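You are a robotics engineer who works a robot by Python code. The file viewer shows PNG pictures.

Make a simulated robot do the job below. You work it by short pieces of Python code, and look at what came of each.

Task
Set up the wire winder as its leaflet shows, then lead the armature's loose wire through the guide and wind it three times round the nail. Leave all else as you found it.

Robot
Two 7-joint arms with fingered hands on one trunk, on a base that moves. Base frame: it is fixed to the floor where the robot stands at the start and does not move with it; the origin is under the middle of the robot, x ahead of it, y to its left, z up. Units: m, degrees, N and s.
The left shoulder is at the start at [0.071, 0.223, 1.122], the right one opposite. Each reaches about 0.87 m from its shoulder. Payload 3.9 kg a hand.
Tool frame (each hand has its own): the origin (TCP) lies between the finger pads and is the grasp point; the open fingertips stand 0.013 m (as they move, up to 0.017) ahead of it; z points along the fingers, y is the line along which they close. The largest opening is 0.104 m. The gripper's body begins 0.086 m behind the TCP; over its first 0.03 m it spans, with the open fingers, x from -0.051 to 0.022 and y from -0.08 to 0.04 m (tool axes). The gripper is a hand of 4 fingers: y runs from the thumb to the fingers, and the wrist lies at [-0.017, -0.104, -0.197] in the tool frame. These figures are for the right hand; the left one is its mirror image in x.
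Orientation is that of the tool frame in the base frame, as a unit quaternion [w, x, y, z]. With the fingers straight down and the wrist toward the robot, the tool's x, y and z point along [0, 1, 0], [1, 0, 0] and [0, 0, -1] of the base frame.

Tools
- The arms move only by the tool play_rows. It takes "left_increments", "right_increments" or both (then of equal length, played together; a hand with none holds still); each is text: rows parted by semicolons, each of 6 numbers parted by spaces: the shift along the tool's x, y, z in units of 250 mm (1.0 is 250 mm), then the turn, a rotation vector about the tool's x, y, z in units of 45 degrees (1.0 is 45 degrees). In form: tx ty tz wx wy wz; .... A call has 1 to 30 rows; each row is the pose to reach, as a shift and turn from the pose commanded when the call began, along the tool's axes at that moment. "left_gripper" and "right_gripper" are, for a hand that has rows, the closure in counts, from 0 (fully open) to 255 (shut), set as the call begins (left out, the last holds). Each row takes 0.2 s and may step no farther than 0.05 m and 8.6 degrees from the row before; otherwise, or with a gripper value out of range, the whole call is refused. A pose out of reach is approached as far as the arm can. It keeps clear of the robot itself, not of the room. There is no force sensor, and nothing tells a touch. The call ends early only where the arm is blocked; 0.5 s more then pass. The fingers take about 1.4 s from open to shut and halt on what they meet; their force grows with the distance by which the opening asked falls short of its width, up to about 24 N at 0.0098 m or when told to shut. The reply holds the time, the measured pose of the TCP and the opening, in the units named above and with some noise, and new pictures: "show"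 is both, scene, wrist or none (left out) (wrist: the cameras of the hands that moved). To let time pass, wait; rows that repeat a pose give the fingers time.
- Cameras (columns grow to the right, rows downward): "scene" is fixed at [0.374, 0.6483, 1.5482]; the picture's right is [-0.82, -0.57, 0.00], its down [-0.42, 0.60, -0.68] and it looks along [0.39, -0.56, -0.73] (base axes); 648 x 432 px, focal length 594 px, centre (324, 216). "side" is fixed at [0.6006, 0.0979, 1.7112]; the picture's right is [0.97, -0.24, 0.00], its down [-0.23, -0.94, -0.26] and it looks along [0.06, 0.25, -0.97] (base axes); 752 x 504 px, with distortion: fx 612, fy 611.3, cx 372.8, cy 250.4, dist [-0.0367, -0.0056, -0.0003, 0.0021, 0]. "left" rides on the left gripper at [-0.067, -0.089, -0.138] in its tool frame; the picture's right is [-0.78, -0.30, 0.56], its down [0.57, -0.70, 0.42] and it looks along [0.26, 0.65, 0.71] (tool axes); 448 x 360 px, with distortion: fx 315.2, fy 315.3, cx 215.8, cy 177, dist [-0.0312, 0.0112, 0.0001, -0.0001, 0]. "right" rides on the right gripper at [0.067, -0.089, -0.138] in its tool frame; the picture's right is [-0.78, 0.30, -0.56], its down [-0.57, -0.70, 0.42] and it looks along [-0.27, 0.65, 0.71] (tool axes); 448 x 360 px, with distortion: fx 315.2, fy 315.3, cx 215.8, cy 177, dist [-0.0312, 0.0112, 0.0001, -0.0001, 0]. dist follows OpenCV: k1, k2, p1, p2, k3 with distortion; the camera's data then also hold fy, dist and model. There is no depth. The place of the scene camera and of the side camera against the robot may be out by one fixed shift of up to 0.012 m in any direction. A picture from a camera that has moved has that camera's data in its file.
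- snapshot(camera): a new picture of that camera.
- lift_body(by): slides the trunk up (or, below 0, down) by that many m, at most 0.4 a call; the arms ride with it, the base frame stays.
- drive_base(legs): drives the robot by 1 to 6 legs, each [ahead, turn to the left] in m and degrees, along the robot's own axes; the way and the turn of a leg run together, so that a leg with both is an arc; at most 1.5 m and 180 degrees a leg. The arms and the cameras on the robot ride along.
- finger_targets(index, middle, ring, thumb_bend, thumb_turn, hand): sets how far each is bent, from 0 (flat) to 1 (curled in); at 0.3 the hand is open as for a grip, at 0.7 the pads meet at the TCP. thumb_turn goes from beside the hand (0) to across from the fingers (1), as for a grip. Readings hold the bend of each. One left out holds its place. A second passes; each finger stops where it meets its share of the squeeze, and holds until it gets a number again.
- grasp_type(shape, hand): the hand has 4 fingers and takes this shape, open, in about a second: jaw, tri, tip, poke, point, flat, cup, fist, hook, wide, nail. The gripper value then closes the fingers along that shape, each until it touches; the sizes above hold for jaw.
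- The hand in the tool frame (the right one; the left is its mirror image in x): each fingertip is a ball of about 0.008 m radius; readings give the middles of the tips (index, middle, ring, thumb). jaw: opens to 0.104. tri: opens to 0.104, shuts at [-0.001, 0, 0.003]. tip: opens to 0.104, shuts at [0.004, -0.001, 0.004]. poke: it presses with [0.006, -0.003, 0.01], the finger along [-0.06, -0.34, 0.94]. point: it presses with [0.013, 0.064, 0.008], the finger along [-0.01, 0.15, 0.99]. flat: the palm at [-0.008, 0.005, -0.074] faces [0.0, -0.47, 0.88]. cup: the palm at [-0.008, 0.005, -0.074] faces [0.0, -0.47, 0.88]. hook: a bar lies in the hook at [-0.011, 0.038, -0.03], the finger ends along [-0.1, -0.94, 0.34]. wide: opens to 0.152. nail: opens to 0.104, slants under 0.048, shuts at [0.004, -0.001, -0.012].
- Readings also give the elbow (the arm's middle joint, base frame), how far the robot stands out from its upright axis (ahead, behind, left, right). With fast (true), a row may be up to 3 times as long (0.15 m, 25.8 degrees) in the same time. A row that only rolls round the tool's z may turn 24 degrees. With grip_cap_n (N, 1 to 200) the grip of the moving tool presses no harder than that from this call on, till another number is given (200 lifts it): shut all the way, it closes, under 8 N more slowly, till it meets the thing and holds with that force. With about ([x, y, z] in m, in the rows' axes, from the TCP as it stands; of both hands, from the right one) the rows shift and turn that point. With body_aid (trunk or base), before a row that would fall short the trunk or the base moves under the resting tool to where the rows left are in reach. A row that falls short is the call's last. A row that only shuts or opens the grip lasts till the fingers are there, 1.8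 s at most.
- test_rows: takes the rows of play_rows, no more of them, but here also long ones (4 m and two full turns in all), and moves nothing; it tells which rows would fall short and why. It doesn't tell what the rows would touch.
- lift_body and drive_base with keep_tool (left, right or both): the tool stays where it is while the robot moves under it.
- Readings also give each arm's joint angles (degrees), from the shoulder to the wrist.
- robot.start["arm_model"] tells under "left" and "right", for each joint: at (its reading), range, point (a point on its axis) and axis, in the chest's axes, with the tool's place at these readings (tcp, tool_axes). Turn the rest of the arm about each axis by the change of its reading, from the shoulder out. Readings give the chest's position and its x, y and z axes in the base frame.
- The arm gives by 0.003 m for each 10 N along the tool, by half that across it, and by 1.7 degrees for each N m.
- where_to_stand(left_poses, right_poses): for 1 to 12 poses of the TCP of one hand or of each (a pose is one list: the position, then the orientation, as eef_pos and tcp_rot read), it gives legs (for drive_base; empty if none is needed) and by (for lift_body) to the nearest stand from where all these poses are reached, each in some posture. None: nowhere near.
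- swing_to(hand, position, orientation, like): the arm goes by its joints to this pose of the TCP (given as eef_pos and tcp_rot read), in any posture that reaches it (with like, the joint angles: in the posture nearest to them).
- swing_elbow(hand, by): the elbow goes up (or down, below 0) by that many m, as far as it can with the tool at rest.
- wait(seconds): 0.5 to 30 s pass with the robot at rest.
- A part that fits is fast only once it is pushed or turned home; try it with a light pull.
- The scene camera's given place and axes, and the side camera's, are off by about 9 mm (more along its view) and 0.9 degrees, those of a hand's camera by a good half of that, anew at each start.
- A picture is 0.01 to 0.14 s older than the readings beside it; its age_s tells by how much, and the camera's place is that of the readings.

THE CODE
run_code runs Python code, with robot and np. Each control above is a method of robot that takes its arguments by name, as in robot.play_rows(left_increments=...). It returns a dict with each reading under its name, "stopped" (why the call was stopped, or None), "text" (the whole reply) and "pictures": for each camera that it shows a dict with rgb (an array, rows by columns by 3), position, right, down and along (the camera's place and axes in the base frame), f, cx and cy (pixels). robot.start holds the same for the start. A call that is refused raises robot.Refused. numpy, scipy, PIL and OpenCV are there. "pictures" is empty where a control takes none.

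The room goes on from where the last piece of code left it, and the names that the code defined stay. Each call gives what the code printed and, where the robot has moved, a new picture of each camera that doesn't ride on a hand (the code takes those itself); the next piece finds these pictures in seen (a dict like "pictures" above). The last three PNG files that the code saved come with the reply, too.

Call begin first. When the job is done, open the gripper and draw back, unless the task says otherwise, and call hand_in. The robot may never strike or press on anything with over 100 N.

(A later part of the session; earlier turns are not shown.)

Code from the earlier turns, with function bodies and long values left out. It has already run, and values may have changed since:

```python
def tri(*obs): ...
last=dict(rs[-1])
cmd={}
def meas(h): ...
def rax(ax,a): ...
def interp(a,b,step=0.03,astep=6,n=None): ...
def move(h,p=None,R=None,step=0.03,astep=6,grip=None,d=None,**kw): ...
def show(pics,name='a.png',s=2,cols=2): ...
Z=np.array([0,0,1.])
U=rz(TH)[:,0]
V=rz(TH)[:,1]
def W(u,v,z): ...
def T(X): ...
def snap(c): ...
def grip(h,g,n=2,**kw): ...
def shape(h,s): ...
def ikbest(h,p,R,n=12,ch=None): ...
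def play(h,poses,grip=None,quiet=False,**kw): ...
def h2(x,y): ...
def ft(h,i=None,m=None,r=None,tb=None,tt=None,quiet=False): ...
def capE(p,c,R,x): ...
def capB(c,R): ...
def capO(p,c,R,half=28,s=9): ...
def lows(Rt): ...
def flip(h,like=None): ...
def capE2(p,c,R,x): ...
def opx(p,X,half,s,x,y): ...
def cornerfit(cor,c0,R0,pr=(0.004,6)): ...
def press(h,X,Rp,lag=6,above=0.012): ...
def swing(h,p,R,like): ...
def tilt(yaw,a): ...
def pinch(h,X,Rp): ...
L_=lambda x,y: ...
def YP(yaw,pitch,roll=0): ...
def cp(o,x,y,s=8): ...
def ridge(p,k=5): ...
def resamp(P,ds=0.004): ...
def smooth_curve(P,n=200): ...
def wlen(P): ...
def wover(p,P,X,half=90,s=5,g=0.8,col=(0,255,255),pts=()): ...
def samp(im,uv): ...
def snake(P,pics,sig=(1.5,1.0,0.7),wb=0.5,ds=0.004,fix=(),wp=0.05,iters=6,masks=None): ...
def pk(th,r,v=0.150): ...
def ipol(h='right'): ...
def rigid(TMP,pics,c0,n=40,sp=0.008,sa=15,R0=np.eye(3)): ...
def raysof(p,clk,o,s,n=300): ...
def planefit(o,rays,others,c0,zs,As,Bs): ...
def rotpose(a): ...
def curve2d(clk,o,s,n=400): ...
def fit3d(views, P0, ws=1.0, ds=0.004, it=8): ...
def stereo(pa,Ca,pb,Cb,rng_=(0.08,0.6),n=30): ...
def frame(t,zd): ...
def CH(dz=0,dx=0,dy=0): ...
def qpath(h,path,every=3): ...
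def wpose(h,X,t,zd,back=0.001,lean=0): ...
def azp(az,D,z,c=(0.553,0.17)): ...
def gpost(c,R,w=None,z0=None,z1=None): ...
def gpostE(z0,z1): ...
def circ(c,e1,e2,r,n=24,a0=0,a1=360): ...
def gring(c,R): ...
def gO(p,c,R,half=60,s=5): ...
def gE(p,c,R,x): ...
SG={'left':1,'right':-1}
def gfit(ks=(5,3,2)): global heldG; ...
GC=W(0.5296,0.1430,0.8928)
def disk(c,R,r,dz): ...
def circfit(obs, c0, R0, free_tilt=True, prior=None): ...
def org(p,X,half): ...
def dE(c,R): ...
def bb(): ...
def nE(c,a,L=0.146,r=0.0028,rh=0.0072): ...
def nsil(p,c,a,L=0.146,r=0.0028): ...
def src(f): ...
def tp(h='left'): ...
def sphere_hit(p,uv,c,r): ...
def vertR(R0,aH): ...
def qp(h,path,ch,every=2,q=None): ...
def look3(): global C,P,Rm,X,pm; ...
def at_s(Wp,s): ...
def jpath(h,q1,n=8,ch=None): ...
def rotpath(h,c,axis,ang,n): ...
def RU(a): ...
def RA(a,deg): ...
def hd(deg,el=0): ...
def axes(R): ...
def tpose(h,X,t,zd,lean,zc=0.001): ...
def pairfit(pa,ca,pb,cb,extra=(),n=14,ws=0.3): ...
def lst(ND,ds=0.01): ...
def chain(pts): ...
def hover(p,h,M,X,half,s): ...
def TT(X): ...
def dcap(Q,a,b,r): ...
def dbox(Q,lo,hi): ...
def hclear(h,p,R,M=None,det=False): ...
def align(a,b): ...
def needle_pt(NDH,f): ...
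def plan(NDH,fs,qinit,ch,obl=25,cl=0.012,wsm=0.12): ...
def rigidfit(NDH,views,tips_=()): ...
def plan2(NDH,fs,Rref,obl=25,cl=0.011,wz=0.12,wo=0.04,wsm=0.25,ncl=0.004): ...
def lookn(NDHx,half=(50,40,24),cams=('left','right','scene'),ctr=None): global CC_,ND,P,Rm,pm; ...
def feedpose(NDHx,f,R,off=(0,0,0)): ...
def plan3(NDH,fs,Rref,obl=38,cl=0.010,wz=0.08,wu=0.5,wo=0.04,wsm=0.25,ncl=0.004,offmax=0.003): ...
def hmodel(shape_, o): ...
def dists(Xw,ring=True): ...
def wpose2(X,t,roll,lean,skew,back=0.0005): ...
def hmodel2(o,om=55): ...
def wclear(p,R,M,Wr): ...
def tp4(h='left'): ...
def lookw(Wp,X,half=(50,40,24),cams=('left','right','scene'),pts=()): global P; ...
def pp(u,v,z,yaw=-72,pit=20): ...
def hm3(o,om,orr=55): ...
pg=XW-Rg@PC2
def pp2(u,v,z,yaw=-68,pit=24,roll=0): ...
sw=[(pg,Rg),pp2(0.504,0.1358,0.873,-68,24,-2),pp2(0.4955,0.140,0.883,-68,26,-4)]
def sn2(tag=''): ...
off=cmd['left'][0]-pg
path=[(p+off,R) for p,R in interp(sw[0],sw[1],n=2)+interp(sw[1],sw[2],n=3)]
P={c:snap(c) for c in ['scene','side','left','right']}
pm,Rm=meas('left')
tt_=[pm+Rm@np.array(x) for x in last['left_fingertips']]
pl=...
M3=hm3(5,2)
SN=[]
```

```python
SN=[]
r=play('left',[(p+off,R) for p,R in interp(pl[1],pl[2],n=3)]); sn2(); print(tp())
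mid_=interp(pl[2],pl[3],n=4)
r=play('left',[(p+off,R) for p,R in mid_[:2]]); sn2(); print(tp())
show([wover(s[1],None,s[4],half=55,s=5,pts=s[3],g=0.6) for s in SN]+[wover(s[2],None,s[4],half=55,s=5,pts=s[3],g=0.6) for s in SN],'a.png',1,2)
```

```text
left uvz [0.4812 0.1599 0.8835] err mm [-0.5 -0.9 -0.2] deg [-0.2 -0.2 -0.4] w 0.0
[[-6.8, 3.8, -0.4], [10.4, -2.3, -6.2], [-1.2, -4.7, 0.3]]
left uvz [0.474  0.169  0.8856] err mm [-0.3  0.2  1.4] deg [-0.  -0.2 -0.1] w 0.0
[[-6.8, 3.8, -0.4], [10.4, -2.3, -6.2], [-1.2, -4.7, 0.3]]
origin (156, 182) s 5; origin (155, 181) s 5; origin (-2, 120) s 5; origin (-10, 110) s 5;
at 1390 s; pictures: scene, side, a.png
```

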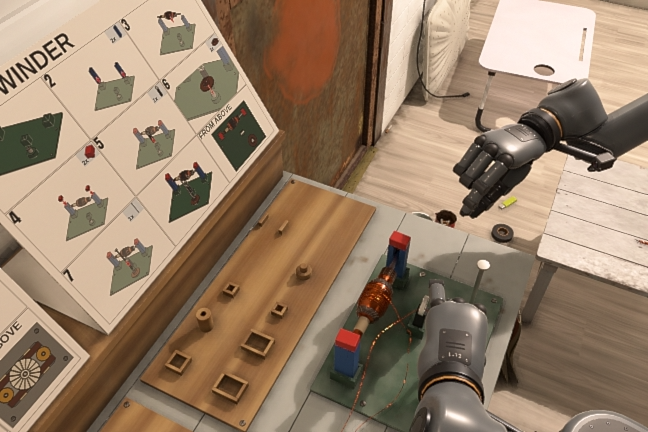

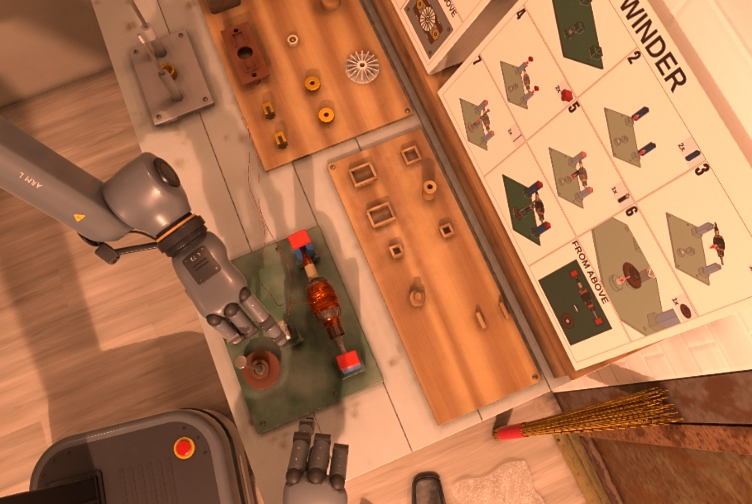

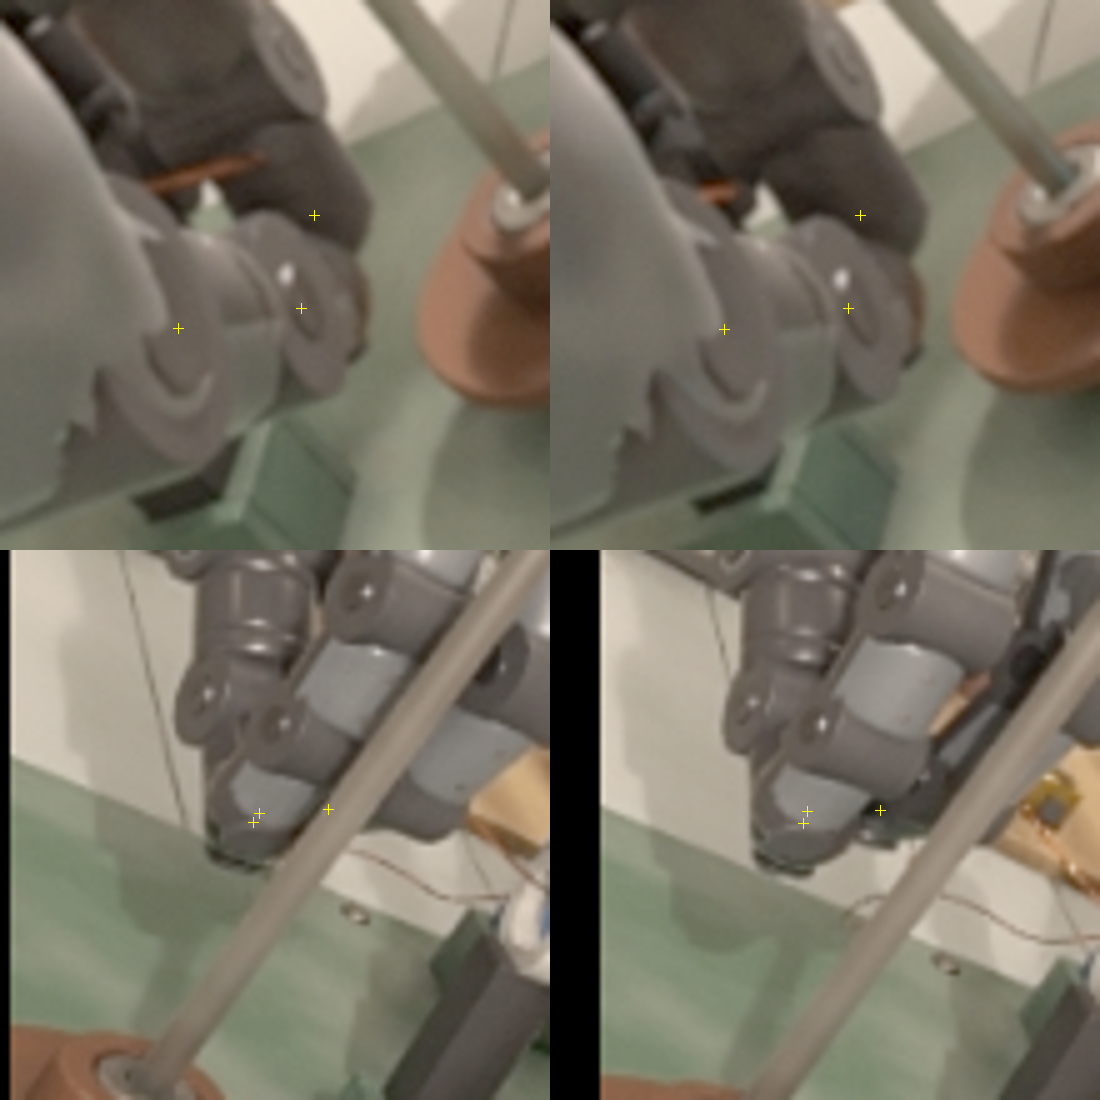

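```python
P={c:snap(c) for c in ['scene','side','left','right']}
pm,Rm=meas('left'); tt_=[pm+Rm@np.array(x) for x in last['left_fingertips']]
X=W(0.51,0.15,0.89)
show([wover(P['left'],None,X,half=100,s=3.6,pts=tt_+[GC],g=0.6),wover(P['right'],None,X,half=60,s=6,pts=tt_+[GC],g=0.6),wover(P['scene'],None,X,half=45,s=8,g=0.7,pts=[GC]),wover(P['side'],None,X,half=45,s=8,g=0.7,pts=[GC])],'a.png',1,2)
```

```text
origin (71, 130) s 3.6; origin (29, 127) s 6; origin (390, 268) s 8; origin (226, 287) s 8;
at 1390 s; pictures: a.png
```

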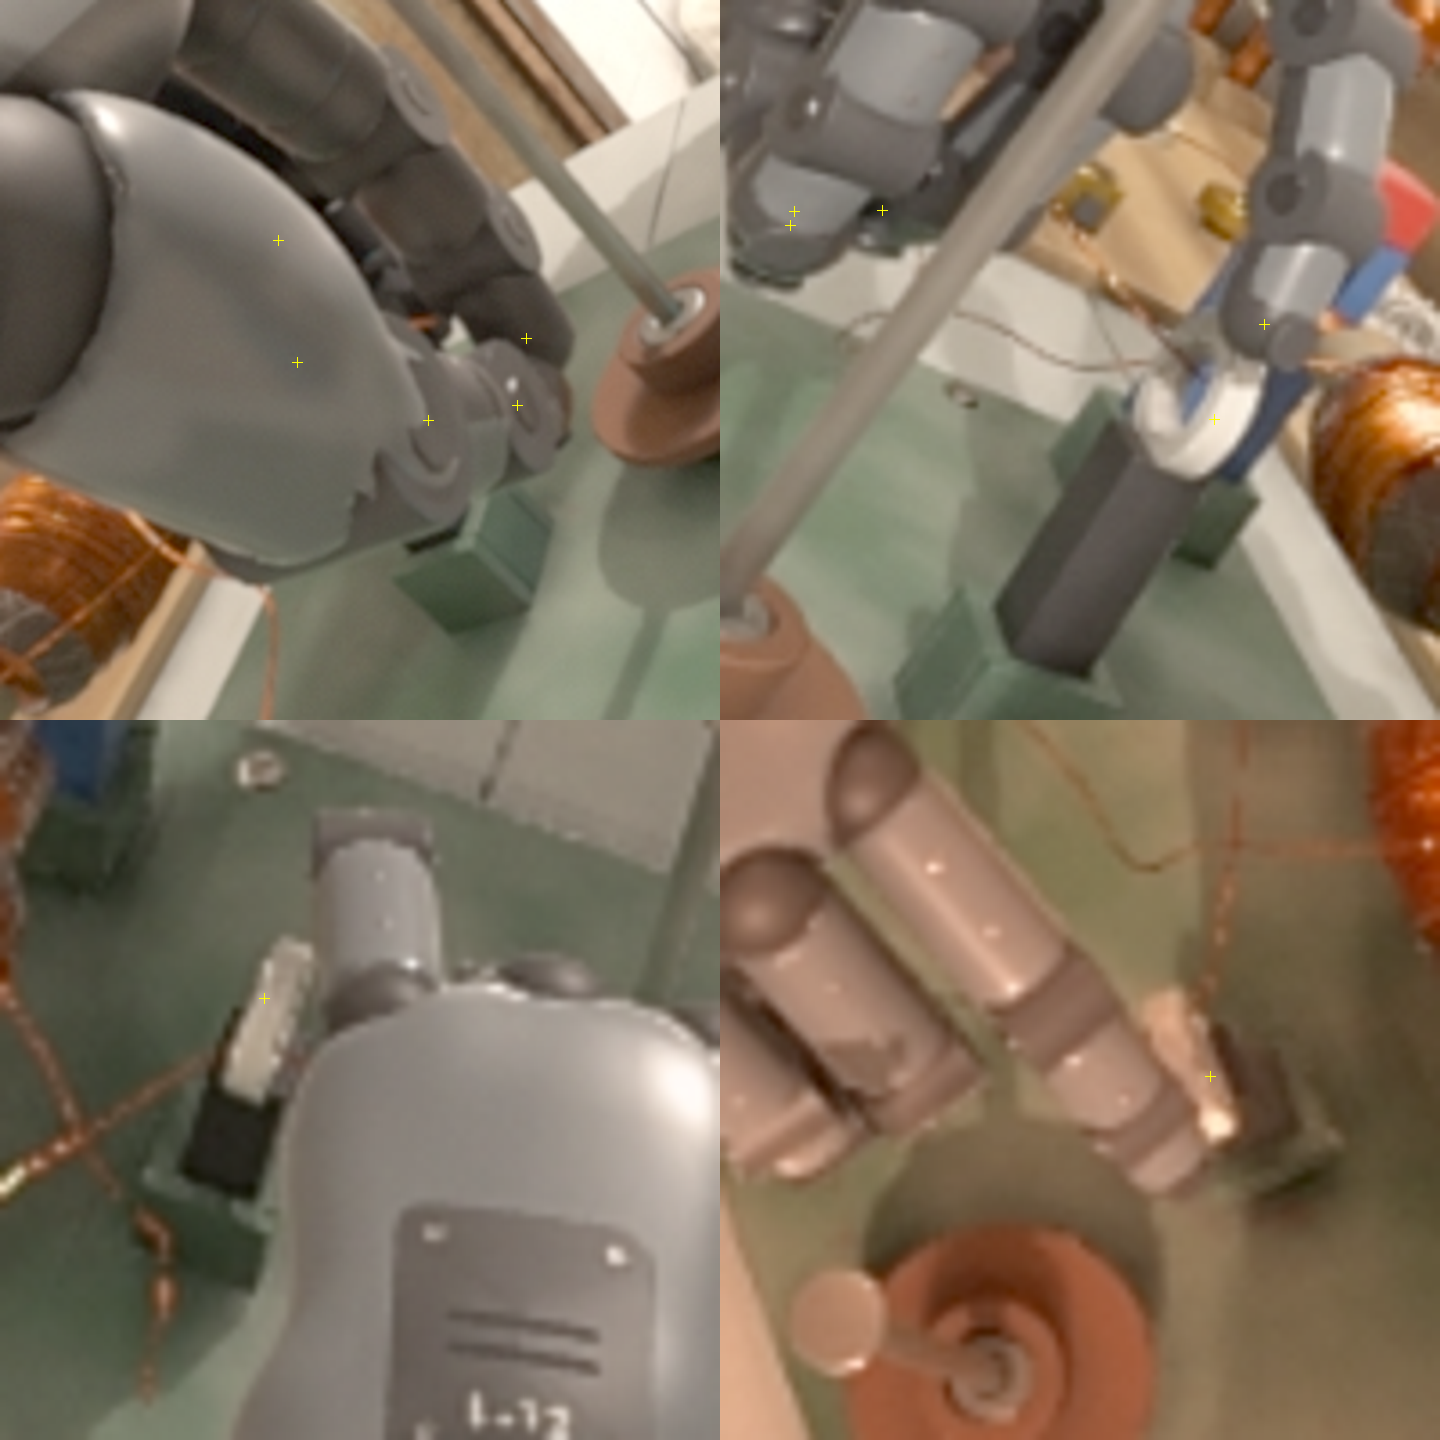

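```python
SN=[]
for m_ in (0.71,0.67,0.63,0.58):
    ft('left',m=m_,i=min(m_,0.7),tb=max(m_,0.64)); sn2()
show([wover(s[1],None,s[4],half=55,s=4,pts=s[3],g=0.6) for s in SN]+[wover(s[2],None,X,half=55,s=4,pts=s[3],g=0.6) for s in SN],'a.png',1,4)
```

```text
[0.7, 0.71, 0.33, 0.72, 1.0] [[-6.3, 7.4, 4.2], [9.7, 4.9, 1.7], [-1.5, -7.6, 2.0]]
[0.67, 0.68, 0.33, 0.66, 1.0] [[-8.2, 12.3, 3.9], [10.9, 11.1, 4.2], [0.2, -12.4, 2.8]]
[0.63, 0.63, 0.33, 0.63, 1.0] [[-8.5, 17.0, 4.5], [10.8, 16.6, 3.9], [-0.4, -16.6, 2.1]]
[0.57, 0.58, 0.33, 0.65, 1.0] [[-8.6, 25.0, 4.5], [10.5, 23.9, 4.3], [-0.4, -16.0, 3.0]]
origin (154, 181) s 4; origin (154, 181) s 4; origin (154, 181) s 4; origin (154, 181) s 4; origin (34, 132) s 4; origin (34, 132) s 4; origin (34, 132) s 4; origin (34, 132) s 4;
at 1394 s; pictures: scene, side, a.png
```

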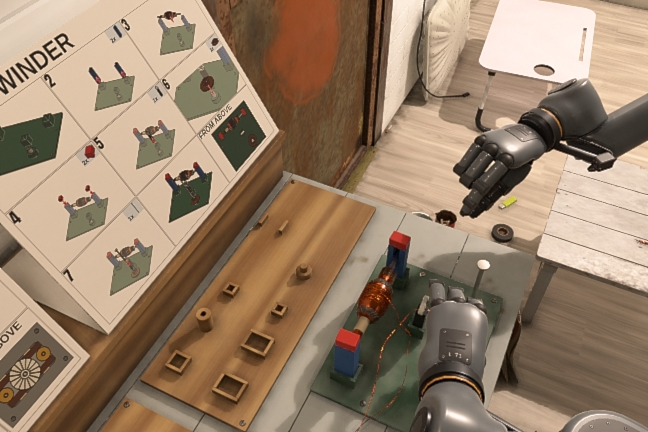

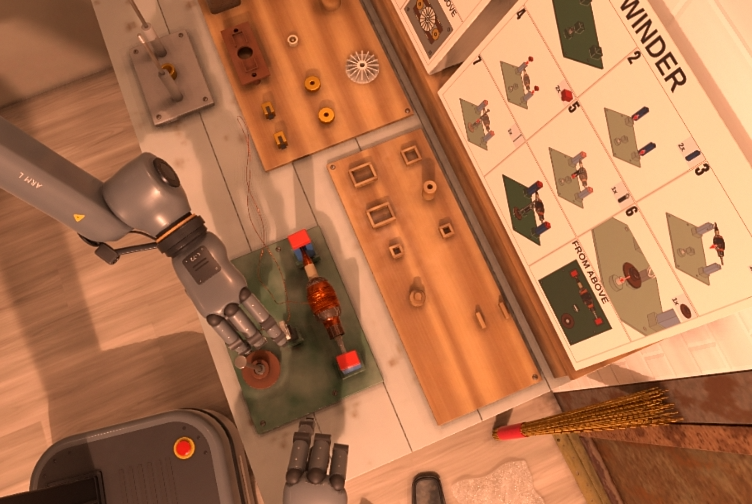

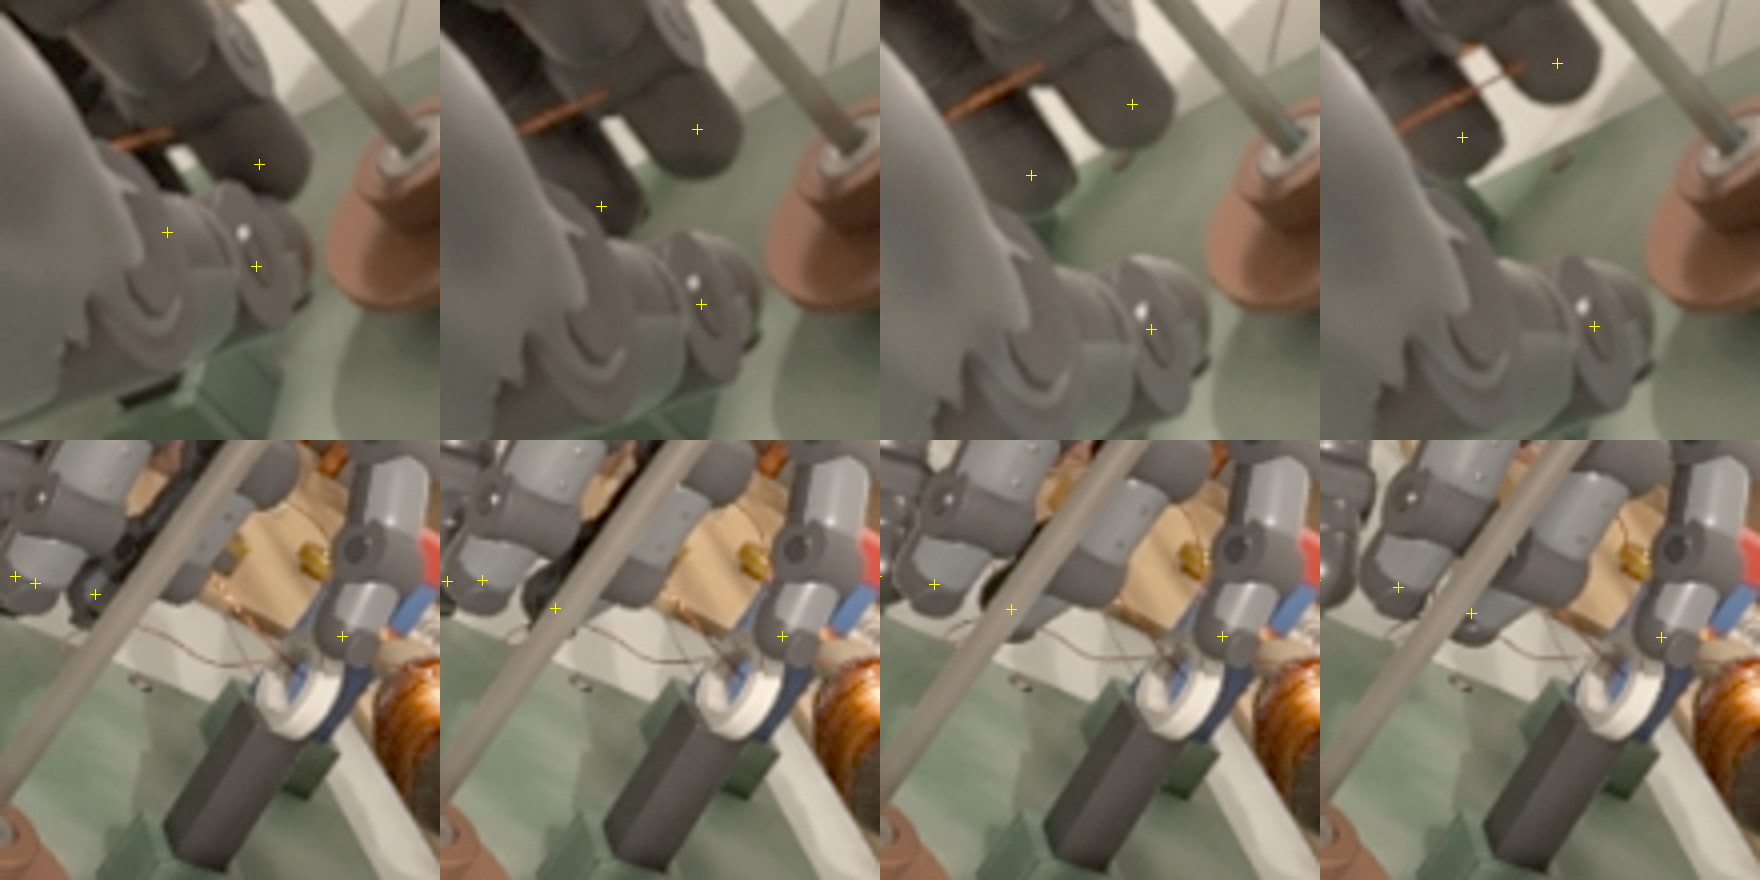

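```python
SN=[]
for m_ in (0.53,0.48,0.42,0.35):
    ft('left',m=m_,i=max(m_,0.51)); sn2()
show([wover(s[1],None,(200,190),half=70,s=3.2,pts=s[3],g=0.6) for s in SN]+[wover(s[2],None,X,half=56,s=4,pts=s[3],g=0.6) for s in SN],'a.png',1,4)
```

```text
[0.53, 0.53, 0.33, 0.65, 1.0] [[-9.0, 30.2, 3.4], [11.0, 30.7, 4.2], [-0.4, -16.0, 3.0]]
[0.51, 0.49, 0.33, 0.65, 1.0] [[-10.5, 31.4, 3.9], [11.3, 36.3, 3.8], [-0.4, -16.0, 3.0]]
[0.51, 0.42, 0.33, 0.65, 1.0] [[-10.5, 31.4, 3.9], [11.0, 44.4, 4.3], [-0.4, -16.0, 3.0]]
[0.51, 0.35, 0.33, 0.66, 1.0] [[-10.5, 31.4, 3.9], [10.8, 54.0, 4.8], [-0.4, -16.0, 3.0]]
origin (130, 120) s 3.2; origin (130, 120) s 3.2; origin (130, 120) s 3.2; origin (130, 120) s 3.2; origin (33, 131) s 4; origin (33, 131) s 4; origin (33, 131) s 4; origin (33, 131) s 4;
at 1398 s; pictures: scene, side, a.png
```

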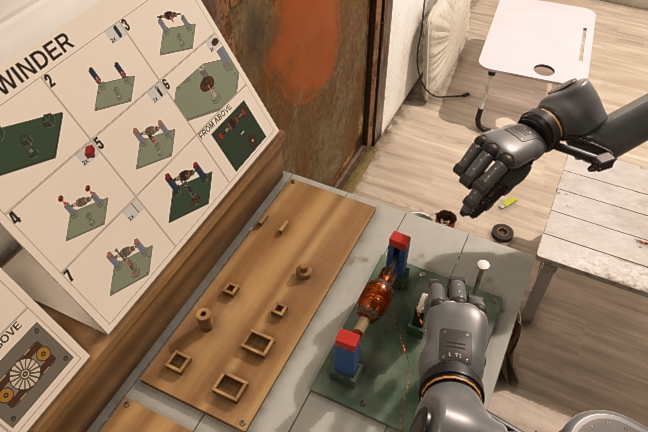

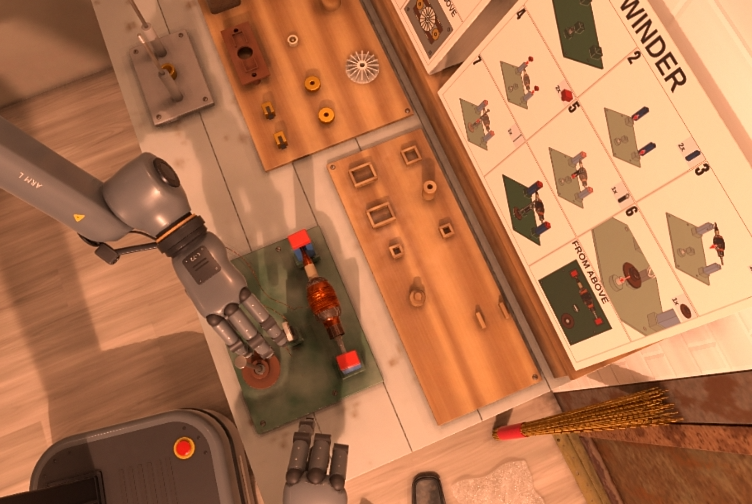

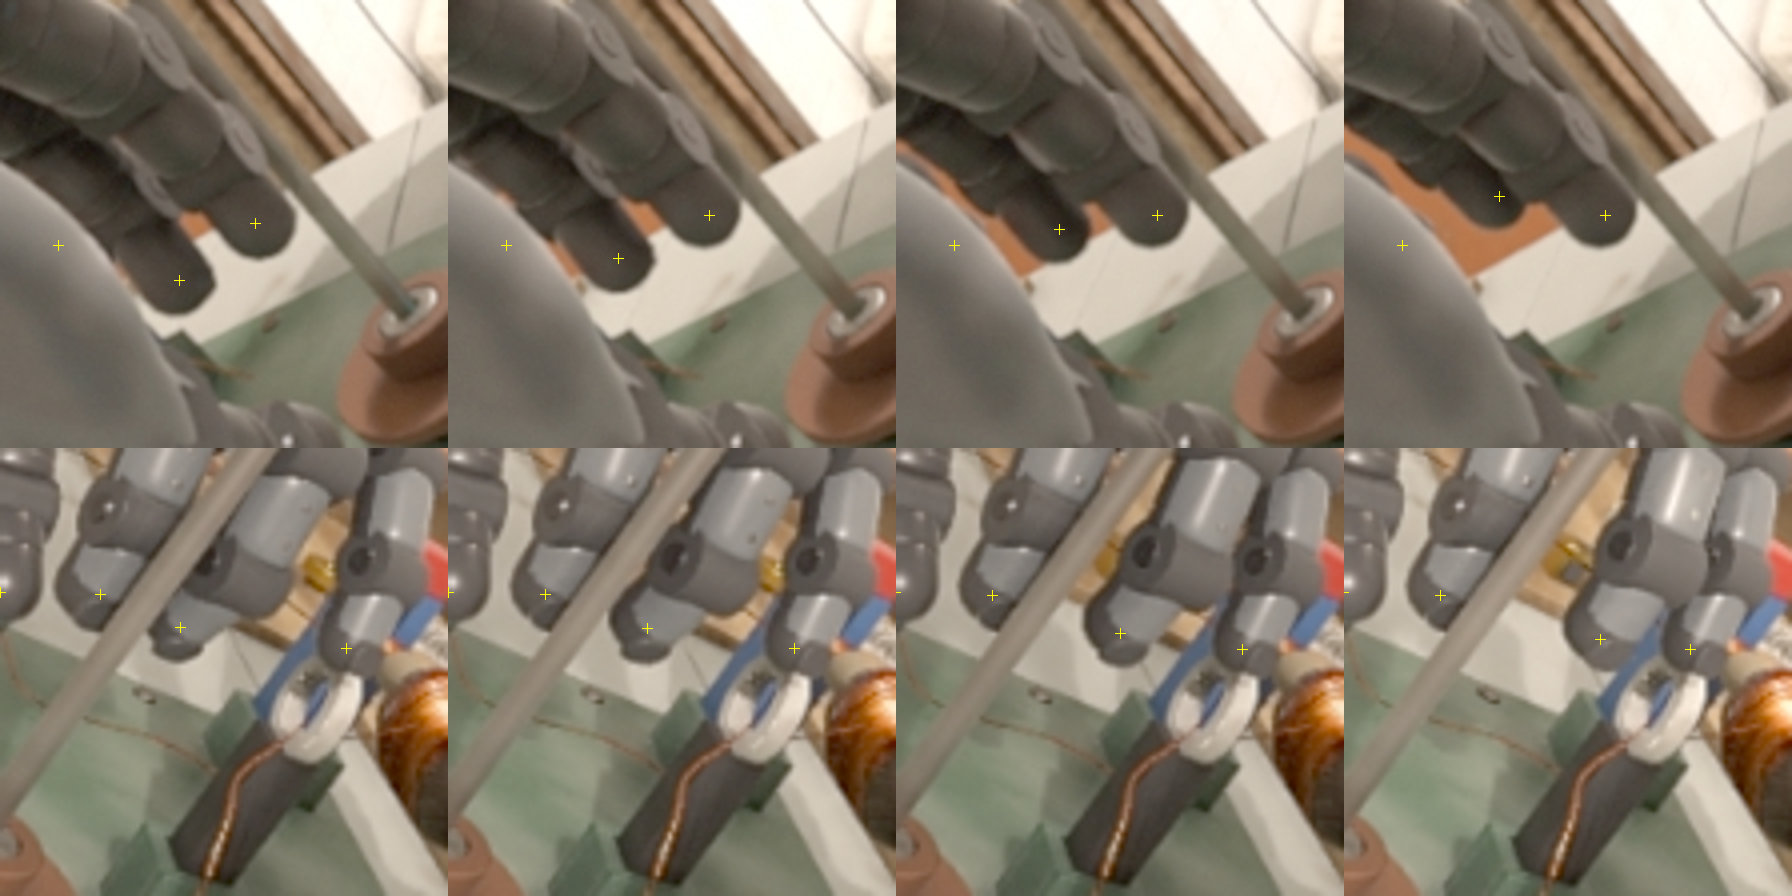

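```python
p0,R0=cmd['left']
M=hm3(31,54)
tgt=p0+0.025*V+0.02*Z
for p,R in interp((p0,R0),(tgt,R0),n=3): print(T(p),hclear('left',p,R,M,True))
r=move('left',tgt,step=0.01)
P={c:snap(c) for c in ['scene','side','left','right']}
X=W(0.515,0.135,0.868)
show([wover(P['left'],None,X,half=60,s=6,pts=[GC],g=0.6),wover(P['right'],None,X,half=45,s=8,pts=[GC],g=0.6),wover(P['scene'],None,X,half=30,s=12,g=0.7,pts=[GC]),wover(P['side'],None,X,half=30,s=12,g=0.7,pts=[GC])],'a.png',1,2)
```

```text
[0.4742 0.1771 0.8909] {'arm': 48, 'post': 73, 'nail': 15, 'plate': 40, 'guide': 6}
[0.4742 0.1854 0.8976] {'arm': 51, 'post': 79, 'nail': 24, 'plate': 46, 'guide': 13}
[0.4742 0.1937 0.9042] {'arm': 54, 'post': 86, 'nail': 30, 'plate': 53, 'guide': 21}
left uvz [0.4733 0.1929 0.9058] err mm [-0.9 -0.8  1.6] deg [ 0.1 -0.2 -0.1] w 0.0347
origin (157, 172) s 6; origin (39, 172) s 8; origin (403, 282) s 12; origin (251, 313) s 12;
at 1399 s; pictures: scene, side, a.png
```

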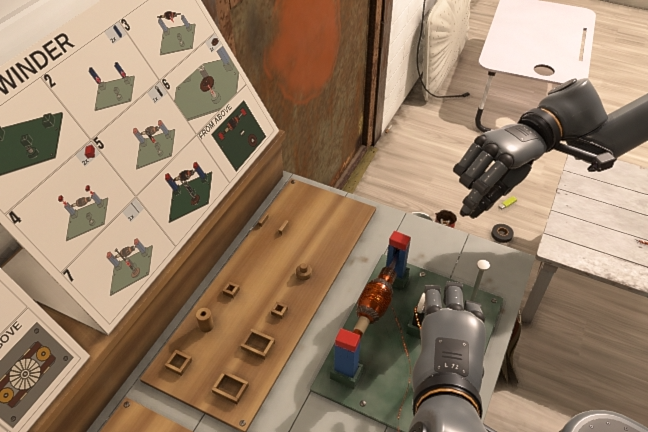

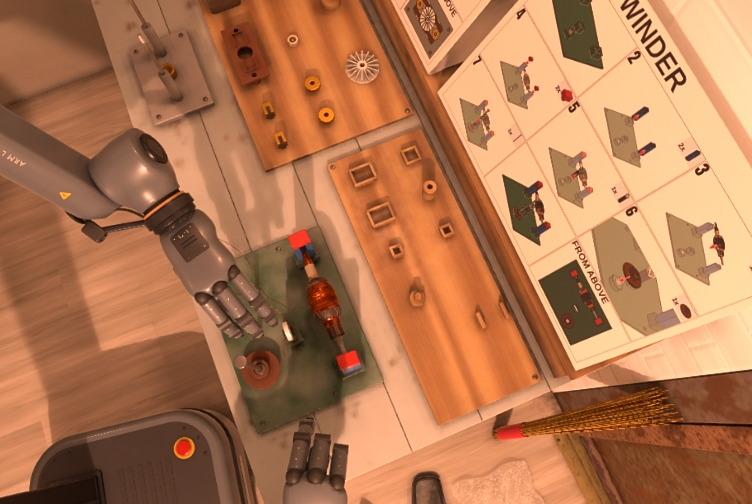

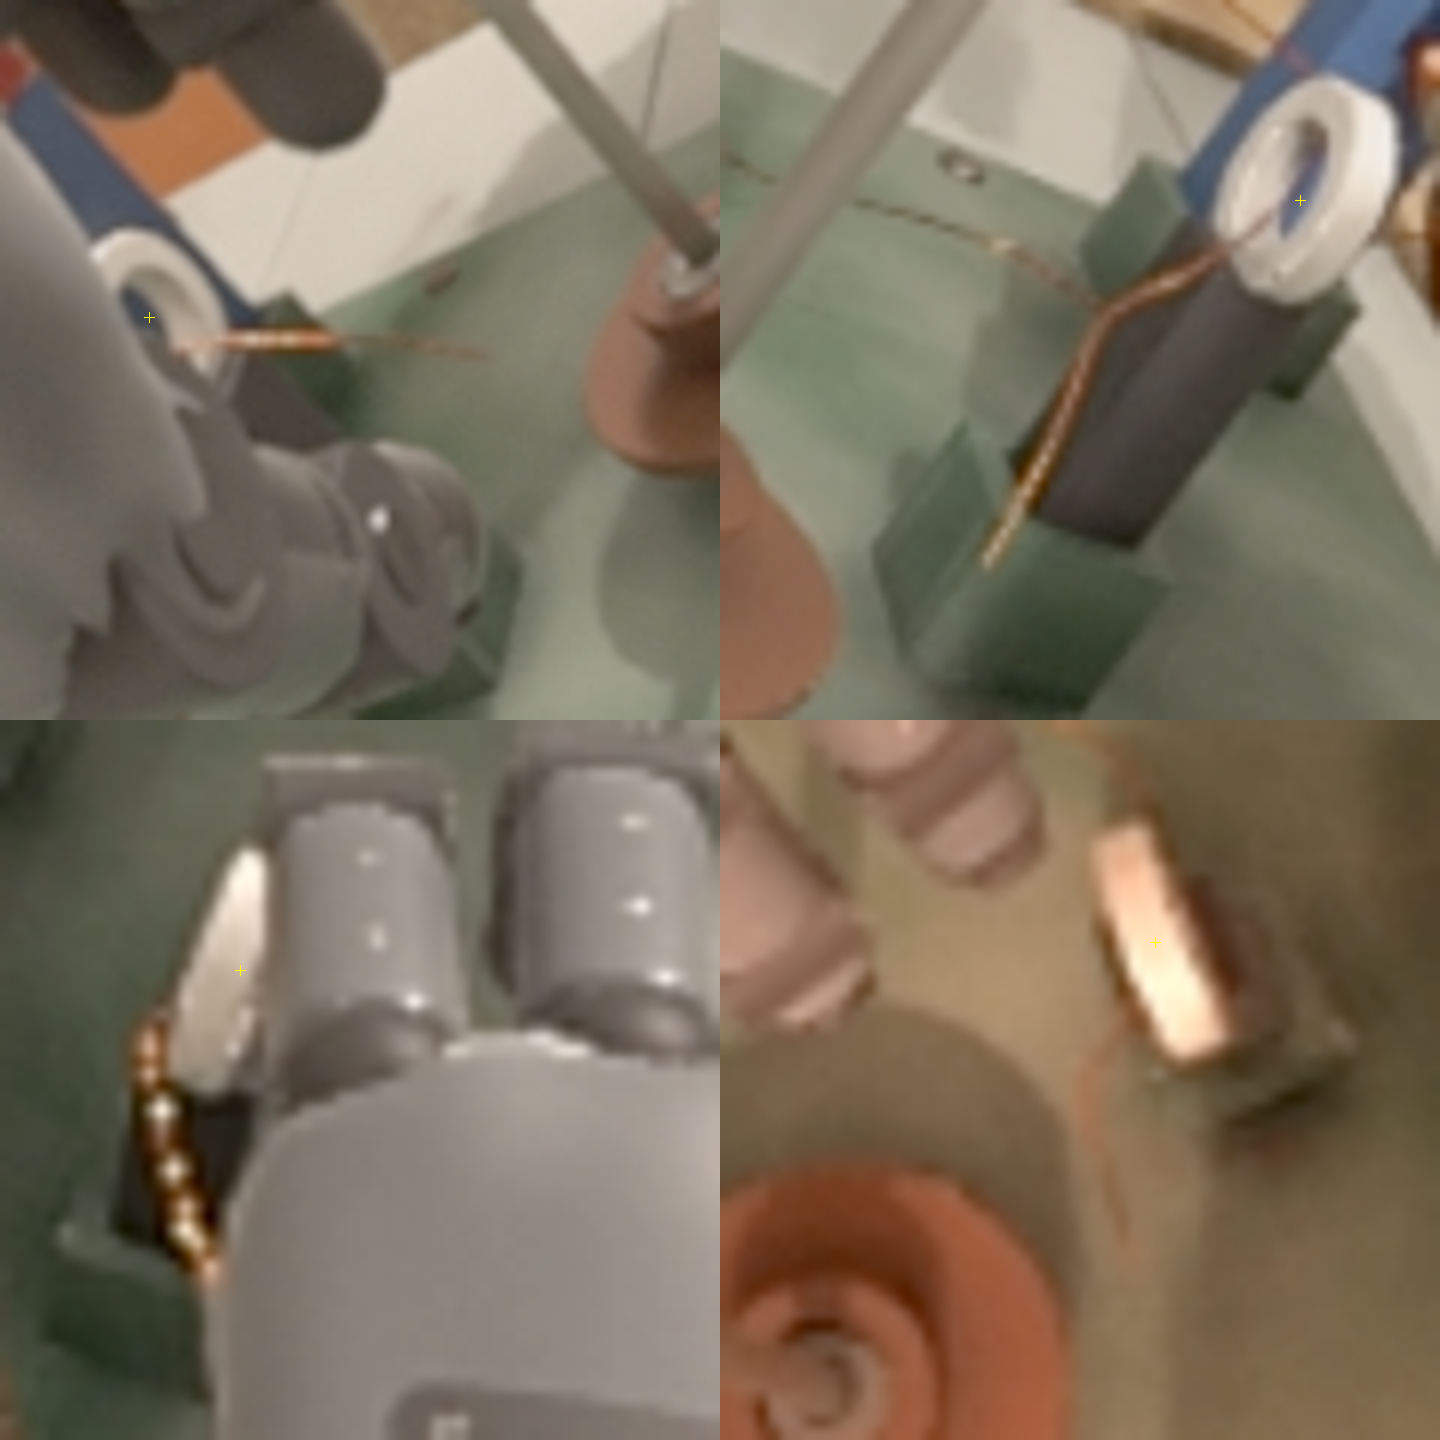

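```python
L=lambda x,y:(P['left'],cp((157,172),x,y,6)); Rr_=lambda x,y:(P['right'],cp((39,172),x,y,8)+[0.5,1.5]); S_=lambda x,y:(P['side'],cp((251,313),x,y,12))
A=[]
for nm,obs in dict(tip=[L(490,356),Rr_(265,568),S_(413,552)],kink=[L(290,340),Rr_(385,315),S_(362,358)],ring=[L(185,350),Rr_(545,225)]).items():
    x,e=tri(*obs); A.append(x); print(nm,T(x),e)
    if len(obs)==3: print('   LR',T(tri(*obs[:2])[0]),tri(*obs[:2])[1],' RS',T(tri(*obs[1:])[0]),tri(*obs[1:])[1])
A=np.array(A); print(np.linalg.norm(np.diff(A,axis=0),axis=1))
```

```text
tip [0.5107 0.1164 0.8503] [1.0, 0.5, 0.7]
   LR [0.5112 0.1172 0.8502] [0.1, 0.1]  RS [0.5102 0.1156 0.8512] [0.1, 0.1]
kink [0.5167 0.1359 0.8754] [4.9, 3.2, 1.4]
   LR [0.5178 0.137  0.8751] [3.9, 3.7]  RS [0.5149 0.1351 0.8734] [0.1, 0.1]
ring [0.529  0.1433 0.8868] [0.6, 0.5]
[0.0323 0.0183]
at 1399 s; pictures: none, as the robot has not moved
```

```python
K_=W(0.5152,0.1353,0.8735); Tp_=W(0.511,0.1165,0.8505); Rg_=W(0.529,0.1433,0.8868)
NE=resamp(np.array([Tp_,K_,Rg_]),0.002)
tw=(K_-Tp_)/np.linalg.norm(K_-Tp_)
Mo_=hmodel('tri',13); Mc_=hmodel('tri',4)
res=[]
e1=np.cross(tw,U); e1/=np.linalg.norm(e1); e2=np.cross(tw,e1)
for h in ('left','right'):
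  for sg in (1,-1):
    for phi in range(0,360,10):
      z=np.cos(np.radians(phi))*e1+np.sin(np.radians(phi))*e2
      if z[2]>0.1: continue
      for psi in (-30,-15,0,15,30):
        for s in (0.014,0.017,0.020):
            x=sg*tw; R=np.stack([x,np.cross(z,x),z],1)@rax((0,0,1),psi)
            p=Tp_+s*tw-R@np.array([0,0,0.002])
            a=hclear(h,p,R,Mo_,True); b=hclear(h,p,R,Mc_,True)
            m=min(min(a.values()),min(b.values()))
            mid_side='ring' if (sg>0)==(h=='left') else 'tip'
            res.append((m,h,mid_side,phi,psi,s,T(z).round(2),T(R[:,1]).round(2),min(a.items(),key=lambda x:x[1]),min(b.items(),key=lambda x:x[1])))
res.sort(key=lambda r:-r[0])
for r_ in res[:30]: print(r_)
```

```text
(1, 'right', 'ring', 310, 30, 0.014, array([ 0.76,  0.43, -0.49]), array([-0.48,  0.88,  0.02]), ('nail', 1), ('nail', 1))
(0, 'right', 'tip', 0, 15, 0.014, array([ 0.  ,  0.77, -0.63]), array([ 0.92, -0.25, -0.3 ]), ('nail', 0), ('guide', 0))
(0, 'right', 'tip', 10, 30, 0.014, array([-0.17,  0.78, -0.6 ]), array([ 0.77, -0.27, -0.57]), ('guide', 2), ('guide', 0))
(0, 'right', 'tip', 300, 0, 0.02, array([ 0.86,  0.31, -0.41]), array([ 0.5 , -0.71,  0.49]), ('guide', 4), ('guide', 0))
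(0, 'right', 'tip', 300, 15, 0.014, array([ 0.86,  0.31, -0.41]), array([ 0.44, -0.85,  0.28]), ('plate', 0), ('nail', 0))
(0, 'right', 'tip', 310, 30, 0.02, array([ 0.76,  0.43, -0.49]), array([ 0.48, -0.88, -0.02]), ('plate', 0), ('plate', 0))
(-1, 'left', 'tip', 320, 15, 0.02, array([ 0.64,  0.54, -0.55]), array([-0.7 ,  0.71, -0.11]), ('plate', -1), ('plate', -1))
(-1, 'left', 'tip', 320, 30, 0.017, array([ 0.64,  0.54, -0.55]), array([-0.59,  0.8 ,  0.1 ]), ('nail', 0), ('nail', -1))
(-1, 'left', 'tip', 320, 30, 0.02, array([ 0.64,  0.54, -0.55]), array([-0.59,  0.8 ,  0.1 ]), ('nail', -1), ('nail', -1))
(-1, 'right', 'tip', 0, 0, 0.014, array([ 0.  ,  0.77, -0.63]), array([ 0.99, -0.09, -0.11]), ('guide', -1), ('guide', 0))
(-1, 'right', 'tip', 0, 15, 0.017, array([ 0.  ,  0.77, -0.63]), array([ 0.92, -0.25, -0.3 ]), ('nail', -1), ('guide', -1))
(-1, 'right', 'tip', 0, 30, 0.014, array([ 0.  ,  0.77, -0.63]), array([ 0.79, -0.39, -0.48]), ('nail', -1), ('guide', 1))
(-1, 'right', 'tip', 10, 15, 0.014, array([-0.17,  0.78, -0.6 ]), array([ 0.91, -0.12, -0.41]), ('guide', -1), ('guide', 0))
(-1, 'right', 'tip', 290, 0, 0.014, array([ 0.93,  0.18, -0.32]), array([ 0.34, -0.76,  0.56]), ('plate', 0), ('plate', -1))
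(-1, 'right', 'tip', 290, 0, 0.017, array([ 0.93,  0.18, -0.32]), array([ 0.34, -0.76,  0.56]), ('plate', -1), ('plate', -1))
(-1, 'right', 'tip', 290, 0, 0.02, array([ 0.93,  0.18, -0.32]), array([ 0.34, -0.76,  0.56]), ('plate', -1), ('nail', -1))
(-1, 'right', 'tip', 300, 0, 0.017, array([ 0.86,  0.31, -0.41]), array([ 0.5 , -0.71,  0.49]), ('plate', 2), ('nail', -1))
(-1, 'right', 'tip', 300, 15, 0.017, array([ 0.86,  0.31, -0.41]), array([ 0.44, -0.85,  0.28]), ('plate', -1), ('plate', -1))
(-1, 'right', 'tip', 300, 15, 0.02, array([ 0.86,  0.31, -0.41]), array([ 0.44, -0.85,  0.28]), ('plate', -1), ('plate', -1))
(-1, 'right', 'tip', 310, 15, 0.02, array([ 0.76,  0.43, -0.49]), array([ 0.58, -0.79,  0.2 ]), ('nail', 4), ('nail', -1))
(-1, 'right', 'tip', 310, 30, 0.017, array([ 0.76,  0.43, -0.49]), array([ 0.48, -0.88, -0.02]), ('plate', -1), ('nail', -1))
(-1, 'right', 'ring', 310, 30, 0.017, array([ 0.76,  0.43, -0.49]), array([-0.48,  0.88,  0.02]), ('nail', 1), ('guide', -1))
(-1, 'right', 'ring', 320, 15, 0.017, array([ 0.64,  0.54, -0.55]), array([-0.7 ,  0.71, -0.11]), ('nail', 0), ('nail', -1))
(-1, 'right', 'ring', 320, 15, 0.02, array([ 0.64,  0.54, -0.55]), array([-0.7 ,  0.71, -0.11]), ('nail', -1), ('nail', -1))
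(-2, 'left', 'ring', 0, 15, 0.014, array([ 0.  ,  0.77, -0.63]), array([ 0.92, -0.25, -0.3 ]), ('guide', -1), ('guide', -2))
(-2, 'left', 'ring', 0, 30, 0.014, array([ 0.  ,  0.77, -0.63]), array([ 0.79, -0.39, -0.48]), ('nail', -1), ('guide', -2))
(-2, 'left', 'ring', 300, 15, 0.02, array([ 0.86,  0.31, -0.41]), array([ 0.44, -0.85,  0.28]), ('nail', -2), ('nail', -2))
(-2, 'left', 'tip', 310, 30, 0.02, array([ 0.76,  0.43, -0.49]), array([-0.48,  0.88,  0.02]), ('nail', -2), ('nail', -2))
(-2, 'left', 'tip', 320, 15, 0.017, array([ 0.64,  0.54, -0.55]), array([-0.7 ,  0.71, -0.11]), ('plate', -2), ('plate', -2))
(-2, 'left', 'tip', 320, 30, 0.014, array([ 0.64,  0.54, -0.55]), array([-0.59,  0.8 ,  0.1 ]), ('nail', 0), ('nail', -2))
at 1399 s; pictures: none, as the robot has not moved
```

```python
def hcl(h,p,R,M):
    o=dists(p+(M[:,:3]*[SG[h],1,1])@R.T); return {k:(v-M[:,3]).min()*1000 for k,v in o.items()}
def rpose(phi,psi,chi,s,dy,zc=0.002):
    z=np.cos(np.radians(phi))*e1+np.sin(np.radians(phi))*e2
    R=np.stack([tw,np.cross(z,tw),z],1)@rax((0,0,1),psi)@rax((0,1,0),chi)
    return Tp_+s*tw-R@np.array([0,dy,zc]),R
print(T(e1),T(e2))
res=[]
Mo_=hmodel('tri',12)
for phi in range(-20,45,5):
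  for psi in (-15,0,10,20,30):
    for chi in (-12,0,12):
      for dy in (-0.002,0,0.002,0.004):
        p,R=rpose(phi,psi,chi,0.018,dy); a=hcl('right',p,R,Mo_); b=hcl('right',p,R,Mc_)
        res.append((round(min(min(a.values()),min(b.values())),1),phi,psi,chi,dy,{k:round(v) for k,v in a.items()},round(b['guide'])))
res.sort(key=lambda r:-r[0])
for r_ in res[:14]: print(r_)
```

```text
[ 0.      0.7743 -0.6329] [-0.9902  0.0886  0.1084]
(np.float64(-0.5), 5, 30, 12, -0.002, {'arm': 25, 'post': 14, 'nail': 3, 'plate': 10, 'guide': 2}, -1)
(np.float64(-0.9), 0, 20, 12, -0.002, {'arm': 23, 'post': 14, 'nail': 1, 'plate': 11, 'guide': 1}, -1)
(np.float64(-0.9), 0, 30, 12, -0.002, {'arm': 28, 'post': 17, 'nail': -1, 'plate': 11, 'guide': 3}, 0)
(np.float64(-0.9), 5, 20, 12, 0.002, {'arm': 23, 'post': 15, 'nail': 1, 'plate': 12, 'guide': -1}, -1)
(np.float64(-0.9), 5, 30, 12, 0, {'arm': 26, 'post': 16, 'nail': 2, 'plate': 10, 'guide': 1}, -1)
(np.float64(-0.9), 5, 30, 12, 0.002, {'arm': 27, 'post': 18, 'nail': 0, 'plate': 9, 'guide': 1}, -1)
(np.float64(-0.9), 10, 30, 12, 0.004, {'arm': 24, 'post': 17, 'nail': 3, 'plate': 9, 'guide': -1}, -1)
(np.float64(-1.0), 0, 30, 0, -0.002, {'arm': 20, 'post': 13, 'nail': 0, 'plate': 11, 'guide': 2}, -1)
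(np.float64(-1.1), 0, 20, 12, 0, {'arm': 24, 'post': 16, 'nail': -1, 'plate': 12, 'guide': 1}, -1)
(np.float64(-1.1), 10, 30, 12, -0.002, {'arm': 21, 'post': 12, 'nail': 8, 'plate': 9, 'guide': 1}, -1)
(np.float64(-1.2), -5, 10, 12, -0.002, {'arm': 21, 'post': 16, 'nail': -1, 'plate': 15, 'guide': 0}, -1)
(np.float64(-1.2), 10, 30, 12, 0.002, {'arm': 23, 'post': 15, 'nail': 4, 'plate': 9, 'guide': 0}, -1)
(np.float64(-1.3), 0, 10, 12, 0, {'arm': 21, 'post': 15, 'nail': 1, 'plate': 14, 'guide': -1}, -1)
(np.float64(-1.3), 5, 30, 12, 0.004, {'arm': 28, 'post': 19, 'nail': -1, 'plate': 9, 'guide': 0}, 0)
at 1399 s; pictures: none, as the robot has not moved
```

```python
pr,Rr=rpose(5,24,8,0.018,0.0,zc=0.001)
print(T(pr),[T(Rr[:,i]).round(2) for i in range(3)])
for d in (0,0.01,0.02,0.03,0.045,0.06,0.08,0.1,0.12):
    print(d,hclear('right',pr-d*Rr[:,2],Rr,hmodel('tri',12),True), 'wire',round(wclear(pr-d*Rr[:,2],Rr,hmodel('tri',12)*[-1,1,1,1],NE)*1000,1))
print(hclear('right',pr,Rr,Mc_,True))
print(np.round((NE[::3]-pr)@Rr*1000,1))
print(last['right_joint angles'])
print(ikbest('right',pr,Rr))
```

```text
[0.5135 0.1269 0.8648] [array([0.54, 0.45, 0.71]), array([ 0.84, -0.27, -0.46]), array([-0.01,  0.85, -0.53])]
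0 {'arm': 20, 'post': 13, 'nail': 2, 'plate': 12, 'guide': -1} wire -1.1
0.01 {'arm': 20, 'post': 12, 'nail': 8, 'plate': 14, 'guide': 7} wire -0.2
0.02 {'arm': 19, 'post': 12, 'nail': 14, 'plate': 19, 'guide': 15} wire 8.4
0.03 {'arm': 20, 'post': 12, 'nail': 19, 'plate': 24, 'guide': 21} wire 18.0
0.045 {'arm': 26, 'post': 14, 'nail': 25, 'plate': 34, 'guide': 31} wire 32.7
0.06 {'arm': 35, 'post': 20, 'nail': 33, 'plate': 45, 'guide': 44} wire 47.6
0.08 {'arm': 47, 'post': 31, 'nail': 47, 'plate': 56, 'guide': 62} wire 67.5
0.1 {'arm': 61, 'post': 41, 'nail': 62, 'plate': 66, 'guide': 80} wire 87.4
0.12 {'arm': 75, 'post': 53, 'nail': 78, 'plate': 77, 'guide': 99} wire 107.4
{'arm': 22, 'post': 16, 'nail': 6, 'plate': 8, 'guide': -2}
[[-16.3   7.3  -1.3]
 [-10.8   4.8  -0.5]
 [ -5.3   2.4   0.3]
 [  0.3  -0.1   1. ]
 [  5.8  -2.6   1.8]
 [ 11.3  -4.8   2.5]
 [ 17.3  -3.8   2.4]
 [ 23.3  -2.9   2.3]
 [ 29.3  -1.9   2.2]]
[24.0, 28.1, -63.1, 71.4, -11.1, 28.8, 42.9]
[(32.002558938520494, array([ 33.,   9., -78.,  64.,   8., -23., 131.])), (30.810283893017555, array([  40.,   10.,  -70.,   54., -133.,   18.,  -86.])), (30.683448468820984, array([  38.,   10.,  -68.,   54., -133.,   19.,  -90.])), (30.479652006110513, array([  45.,   11.,  -76.,   54., -134.,   17.,  -78.])), (23.530040655563763, array([ 20.,   1., -58.,  64.,  13., -29., 101.])), (20.89980899425127, array([ 18.,  -2., -53.,  64.,  13., -30.,  94.])), (19.795112716616327, array([ 17.,  -3., -51.,  64.,  13., -31.,  92.])), (19.561992567860653, array([ 16.,  -3., -51.,  64.,  13., -31.,  92.])), (16.18352692508723, array([ 14.,  -7., -46.,  64.,  12., -32.,  85.])), (13.107535892487704, array([ 12., -10., -41.,  64.,  11., -33.,  79.])), (3.000000011397134, array([  69.,    6., -109.,   58., -161.,   14.,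   -8.]))]
at 1399 s; pictures: none, as the robot has not moved
```

```python
r=move('left',W(0.455,0.205,0.935),YP(-68,32),step=0.015)
grip('left',185,3,grip_cap_n=6); print(tp4('left'))
shape('right','tri'); grip('right',200,3,grip_cap_n=6); print(tp4('right'))
path=interp(cmd['right'],(pr-0.12*Rr[:,2],Rr),0.02,6)+interp((pr-0.12*Rr[:,2],Rr),(pr-0.06*Rr[:,2],Rr),0.02,6)
print([round(hclear('right',p,R,hmodel('tri',16))*1000) for p,R in path])
qpath('right',path+[(pr,Rr)],2)
```

```text
left uvz [0.4549 0.2049 0.9355] err mm [-0.1 -0.1  0.5] deg [-0.1  0.1 -0.6] w 0.0347
([[-8.7, 22.1, 3.8], [10.7, 22.3, 3.2], [30.2, -7.0, -54.6], [0.8, -22.7, 3.6]], [0.59, 0.59, 0.95, 0.59, 1.0])
([[7.7, 19.3, 3.6], [-11.3, 19.9, 4.2], [-29.8, -6.8, -53.8], [0.1, -19.7, 3.5]], [0.61, 0.61, 0.95, 0.62, 1.0])
[71, 69, 68, 67, 66, 65, 63, 61, 60, 58, 57, 55, 54, 53, 52, 51, 51, 51, 39, 29, 19]
0 [ 23.  28. -63.  73.  -9.  26.  46.] 0.0 0.139
2 [ 22.  28. -63.  76.  -6.  19.  53.] 0.0 0.14
4 [ 21.  28. -62.  80.  -3.  11.  60.] 0.0 0.144
6 [ 20.  28. -62.  83.   1.   3.  66.] 0.0 0.147
8 [ 19.  28. -62.  85.   5.  -5.  72.] 0.0 0.149
10 [ 19.  27. -61.  88.   9. -13.  78.] 0.0 0.152
12 [ 19.  26. -60.  89.  14. -20.  83.] 0.0 0.151
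14 [ 18.  24. -58.  91.  18. -28.  89.] 0.0 0.151
16 [ 18.  22. -56.  91.  22. -35.  94.] 0.0 0.153
18 [ 18.  18. -56.  88.  22. -37.  98.] 0.0 0.135
20 [ 19.  11. -57.  80.  18. -35.  99.] 0.0 0.095
21 [ 20.   1. -58.  64.  13. -29. 101.] 0.0 0.037
at 1404 s; pictures: scene, side
```

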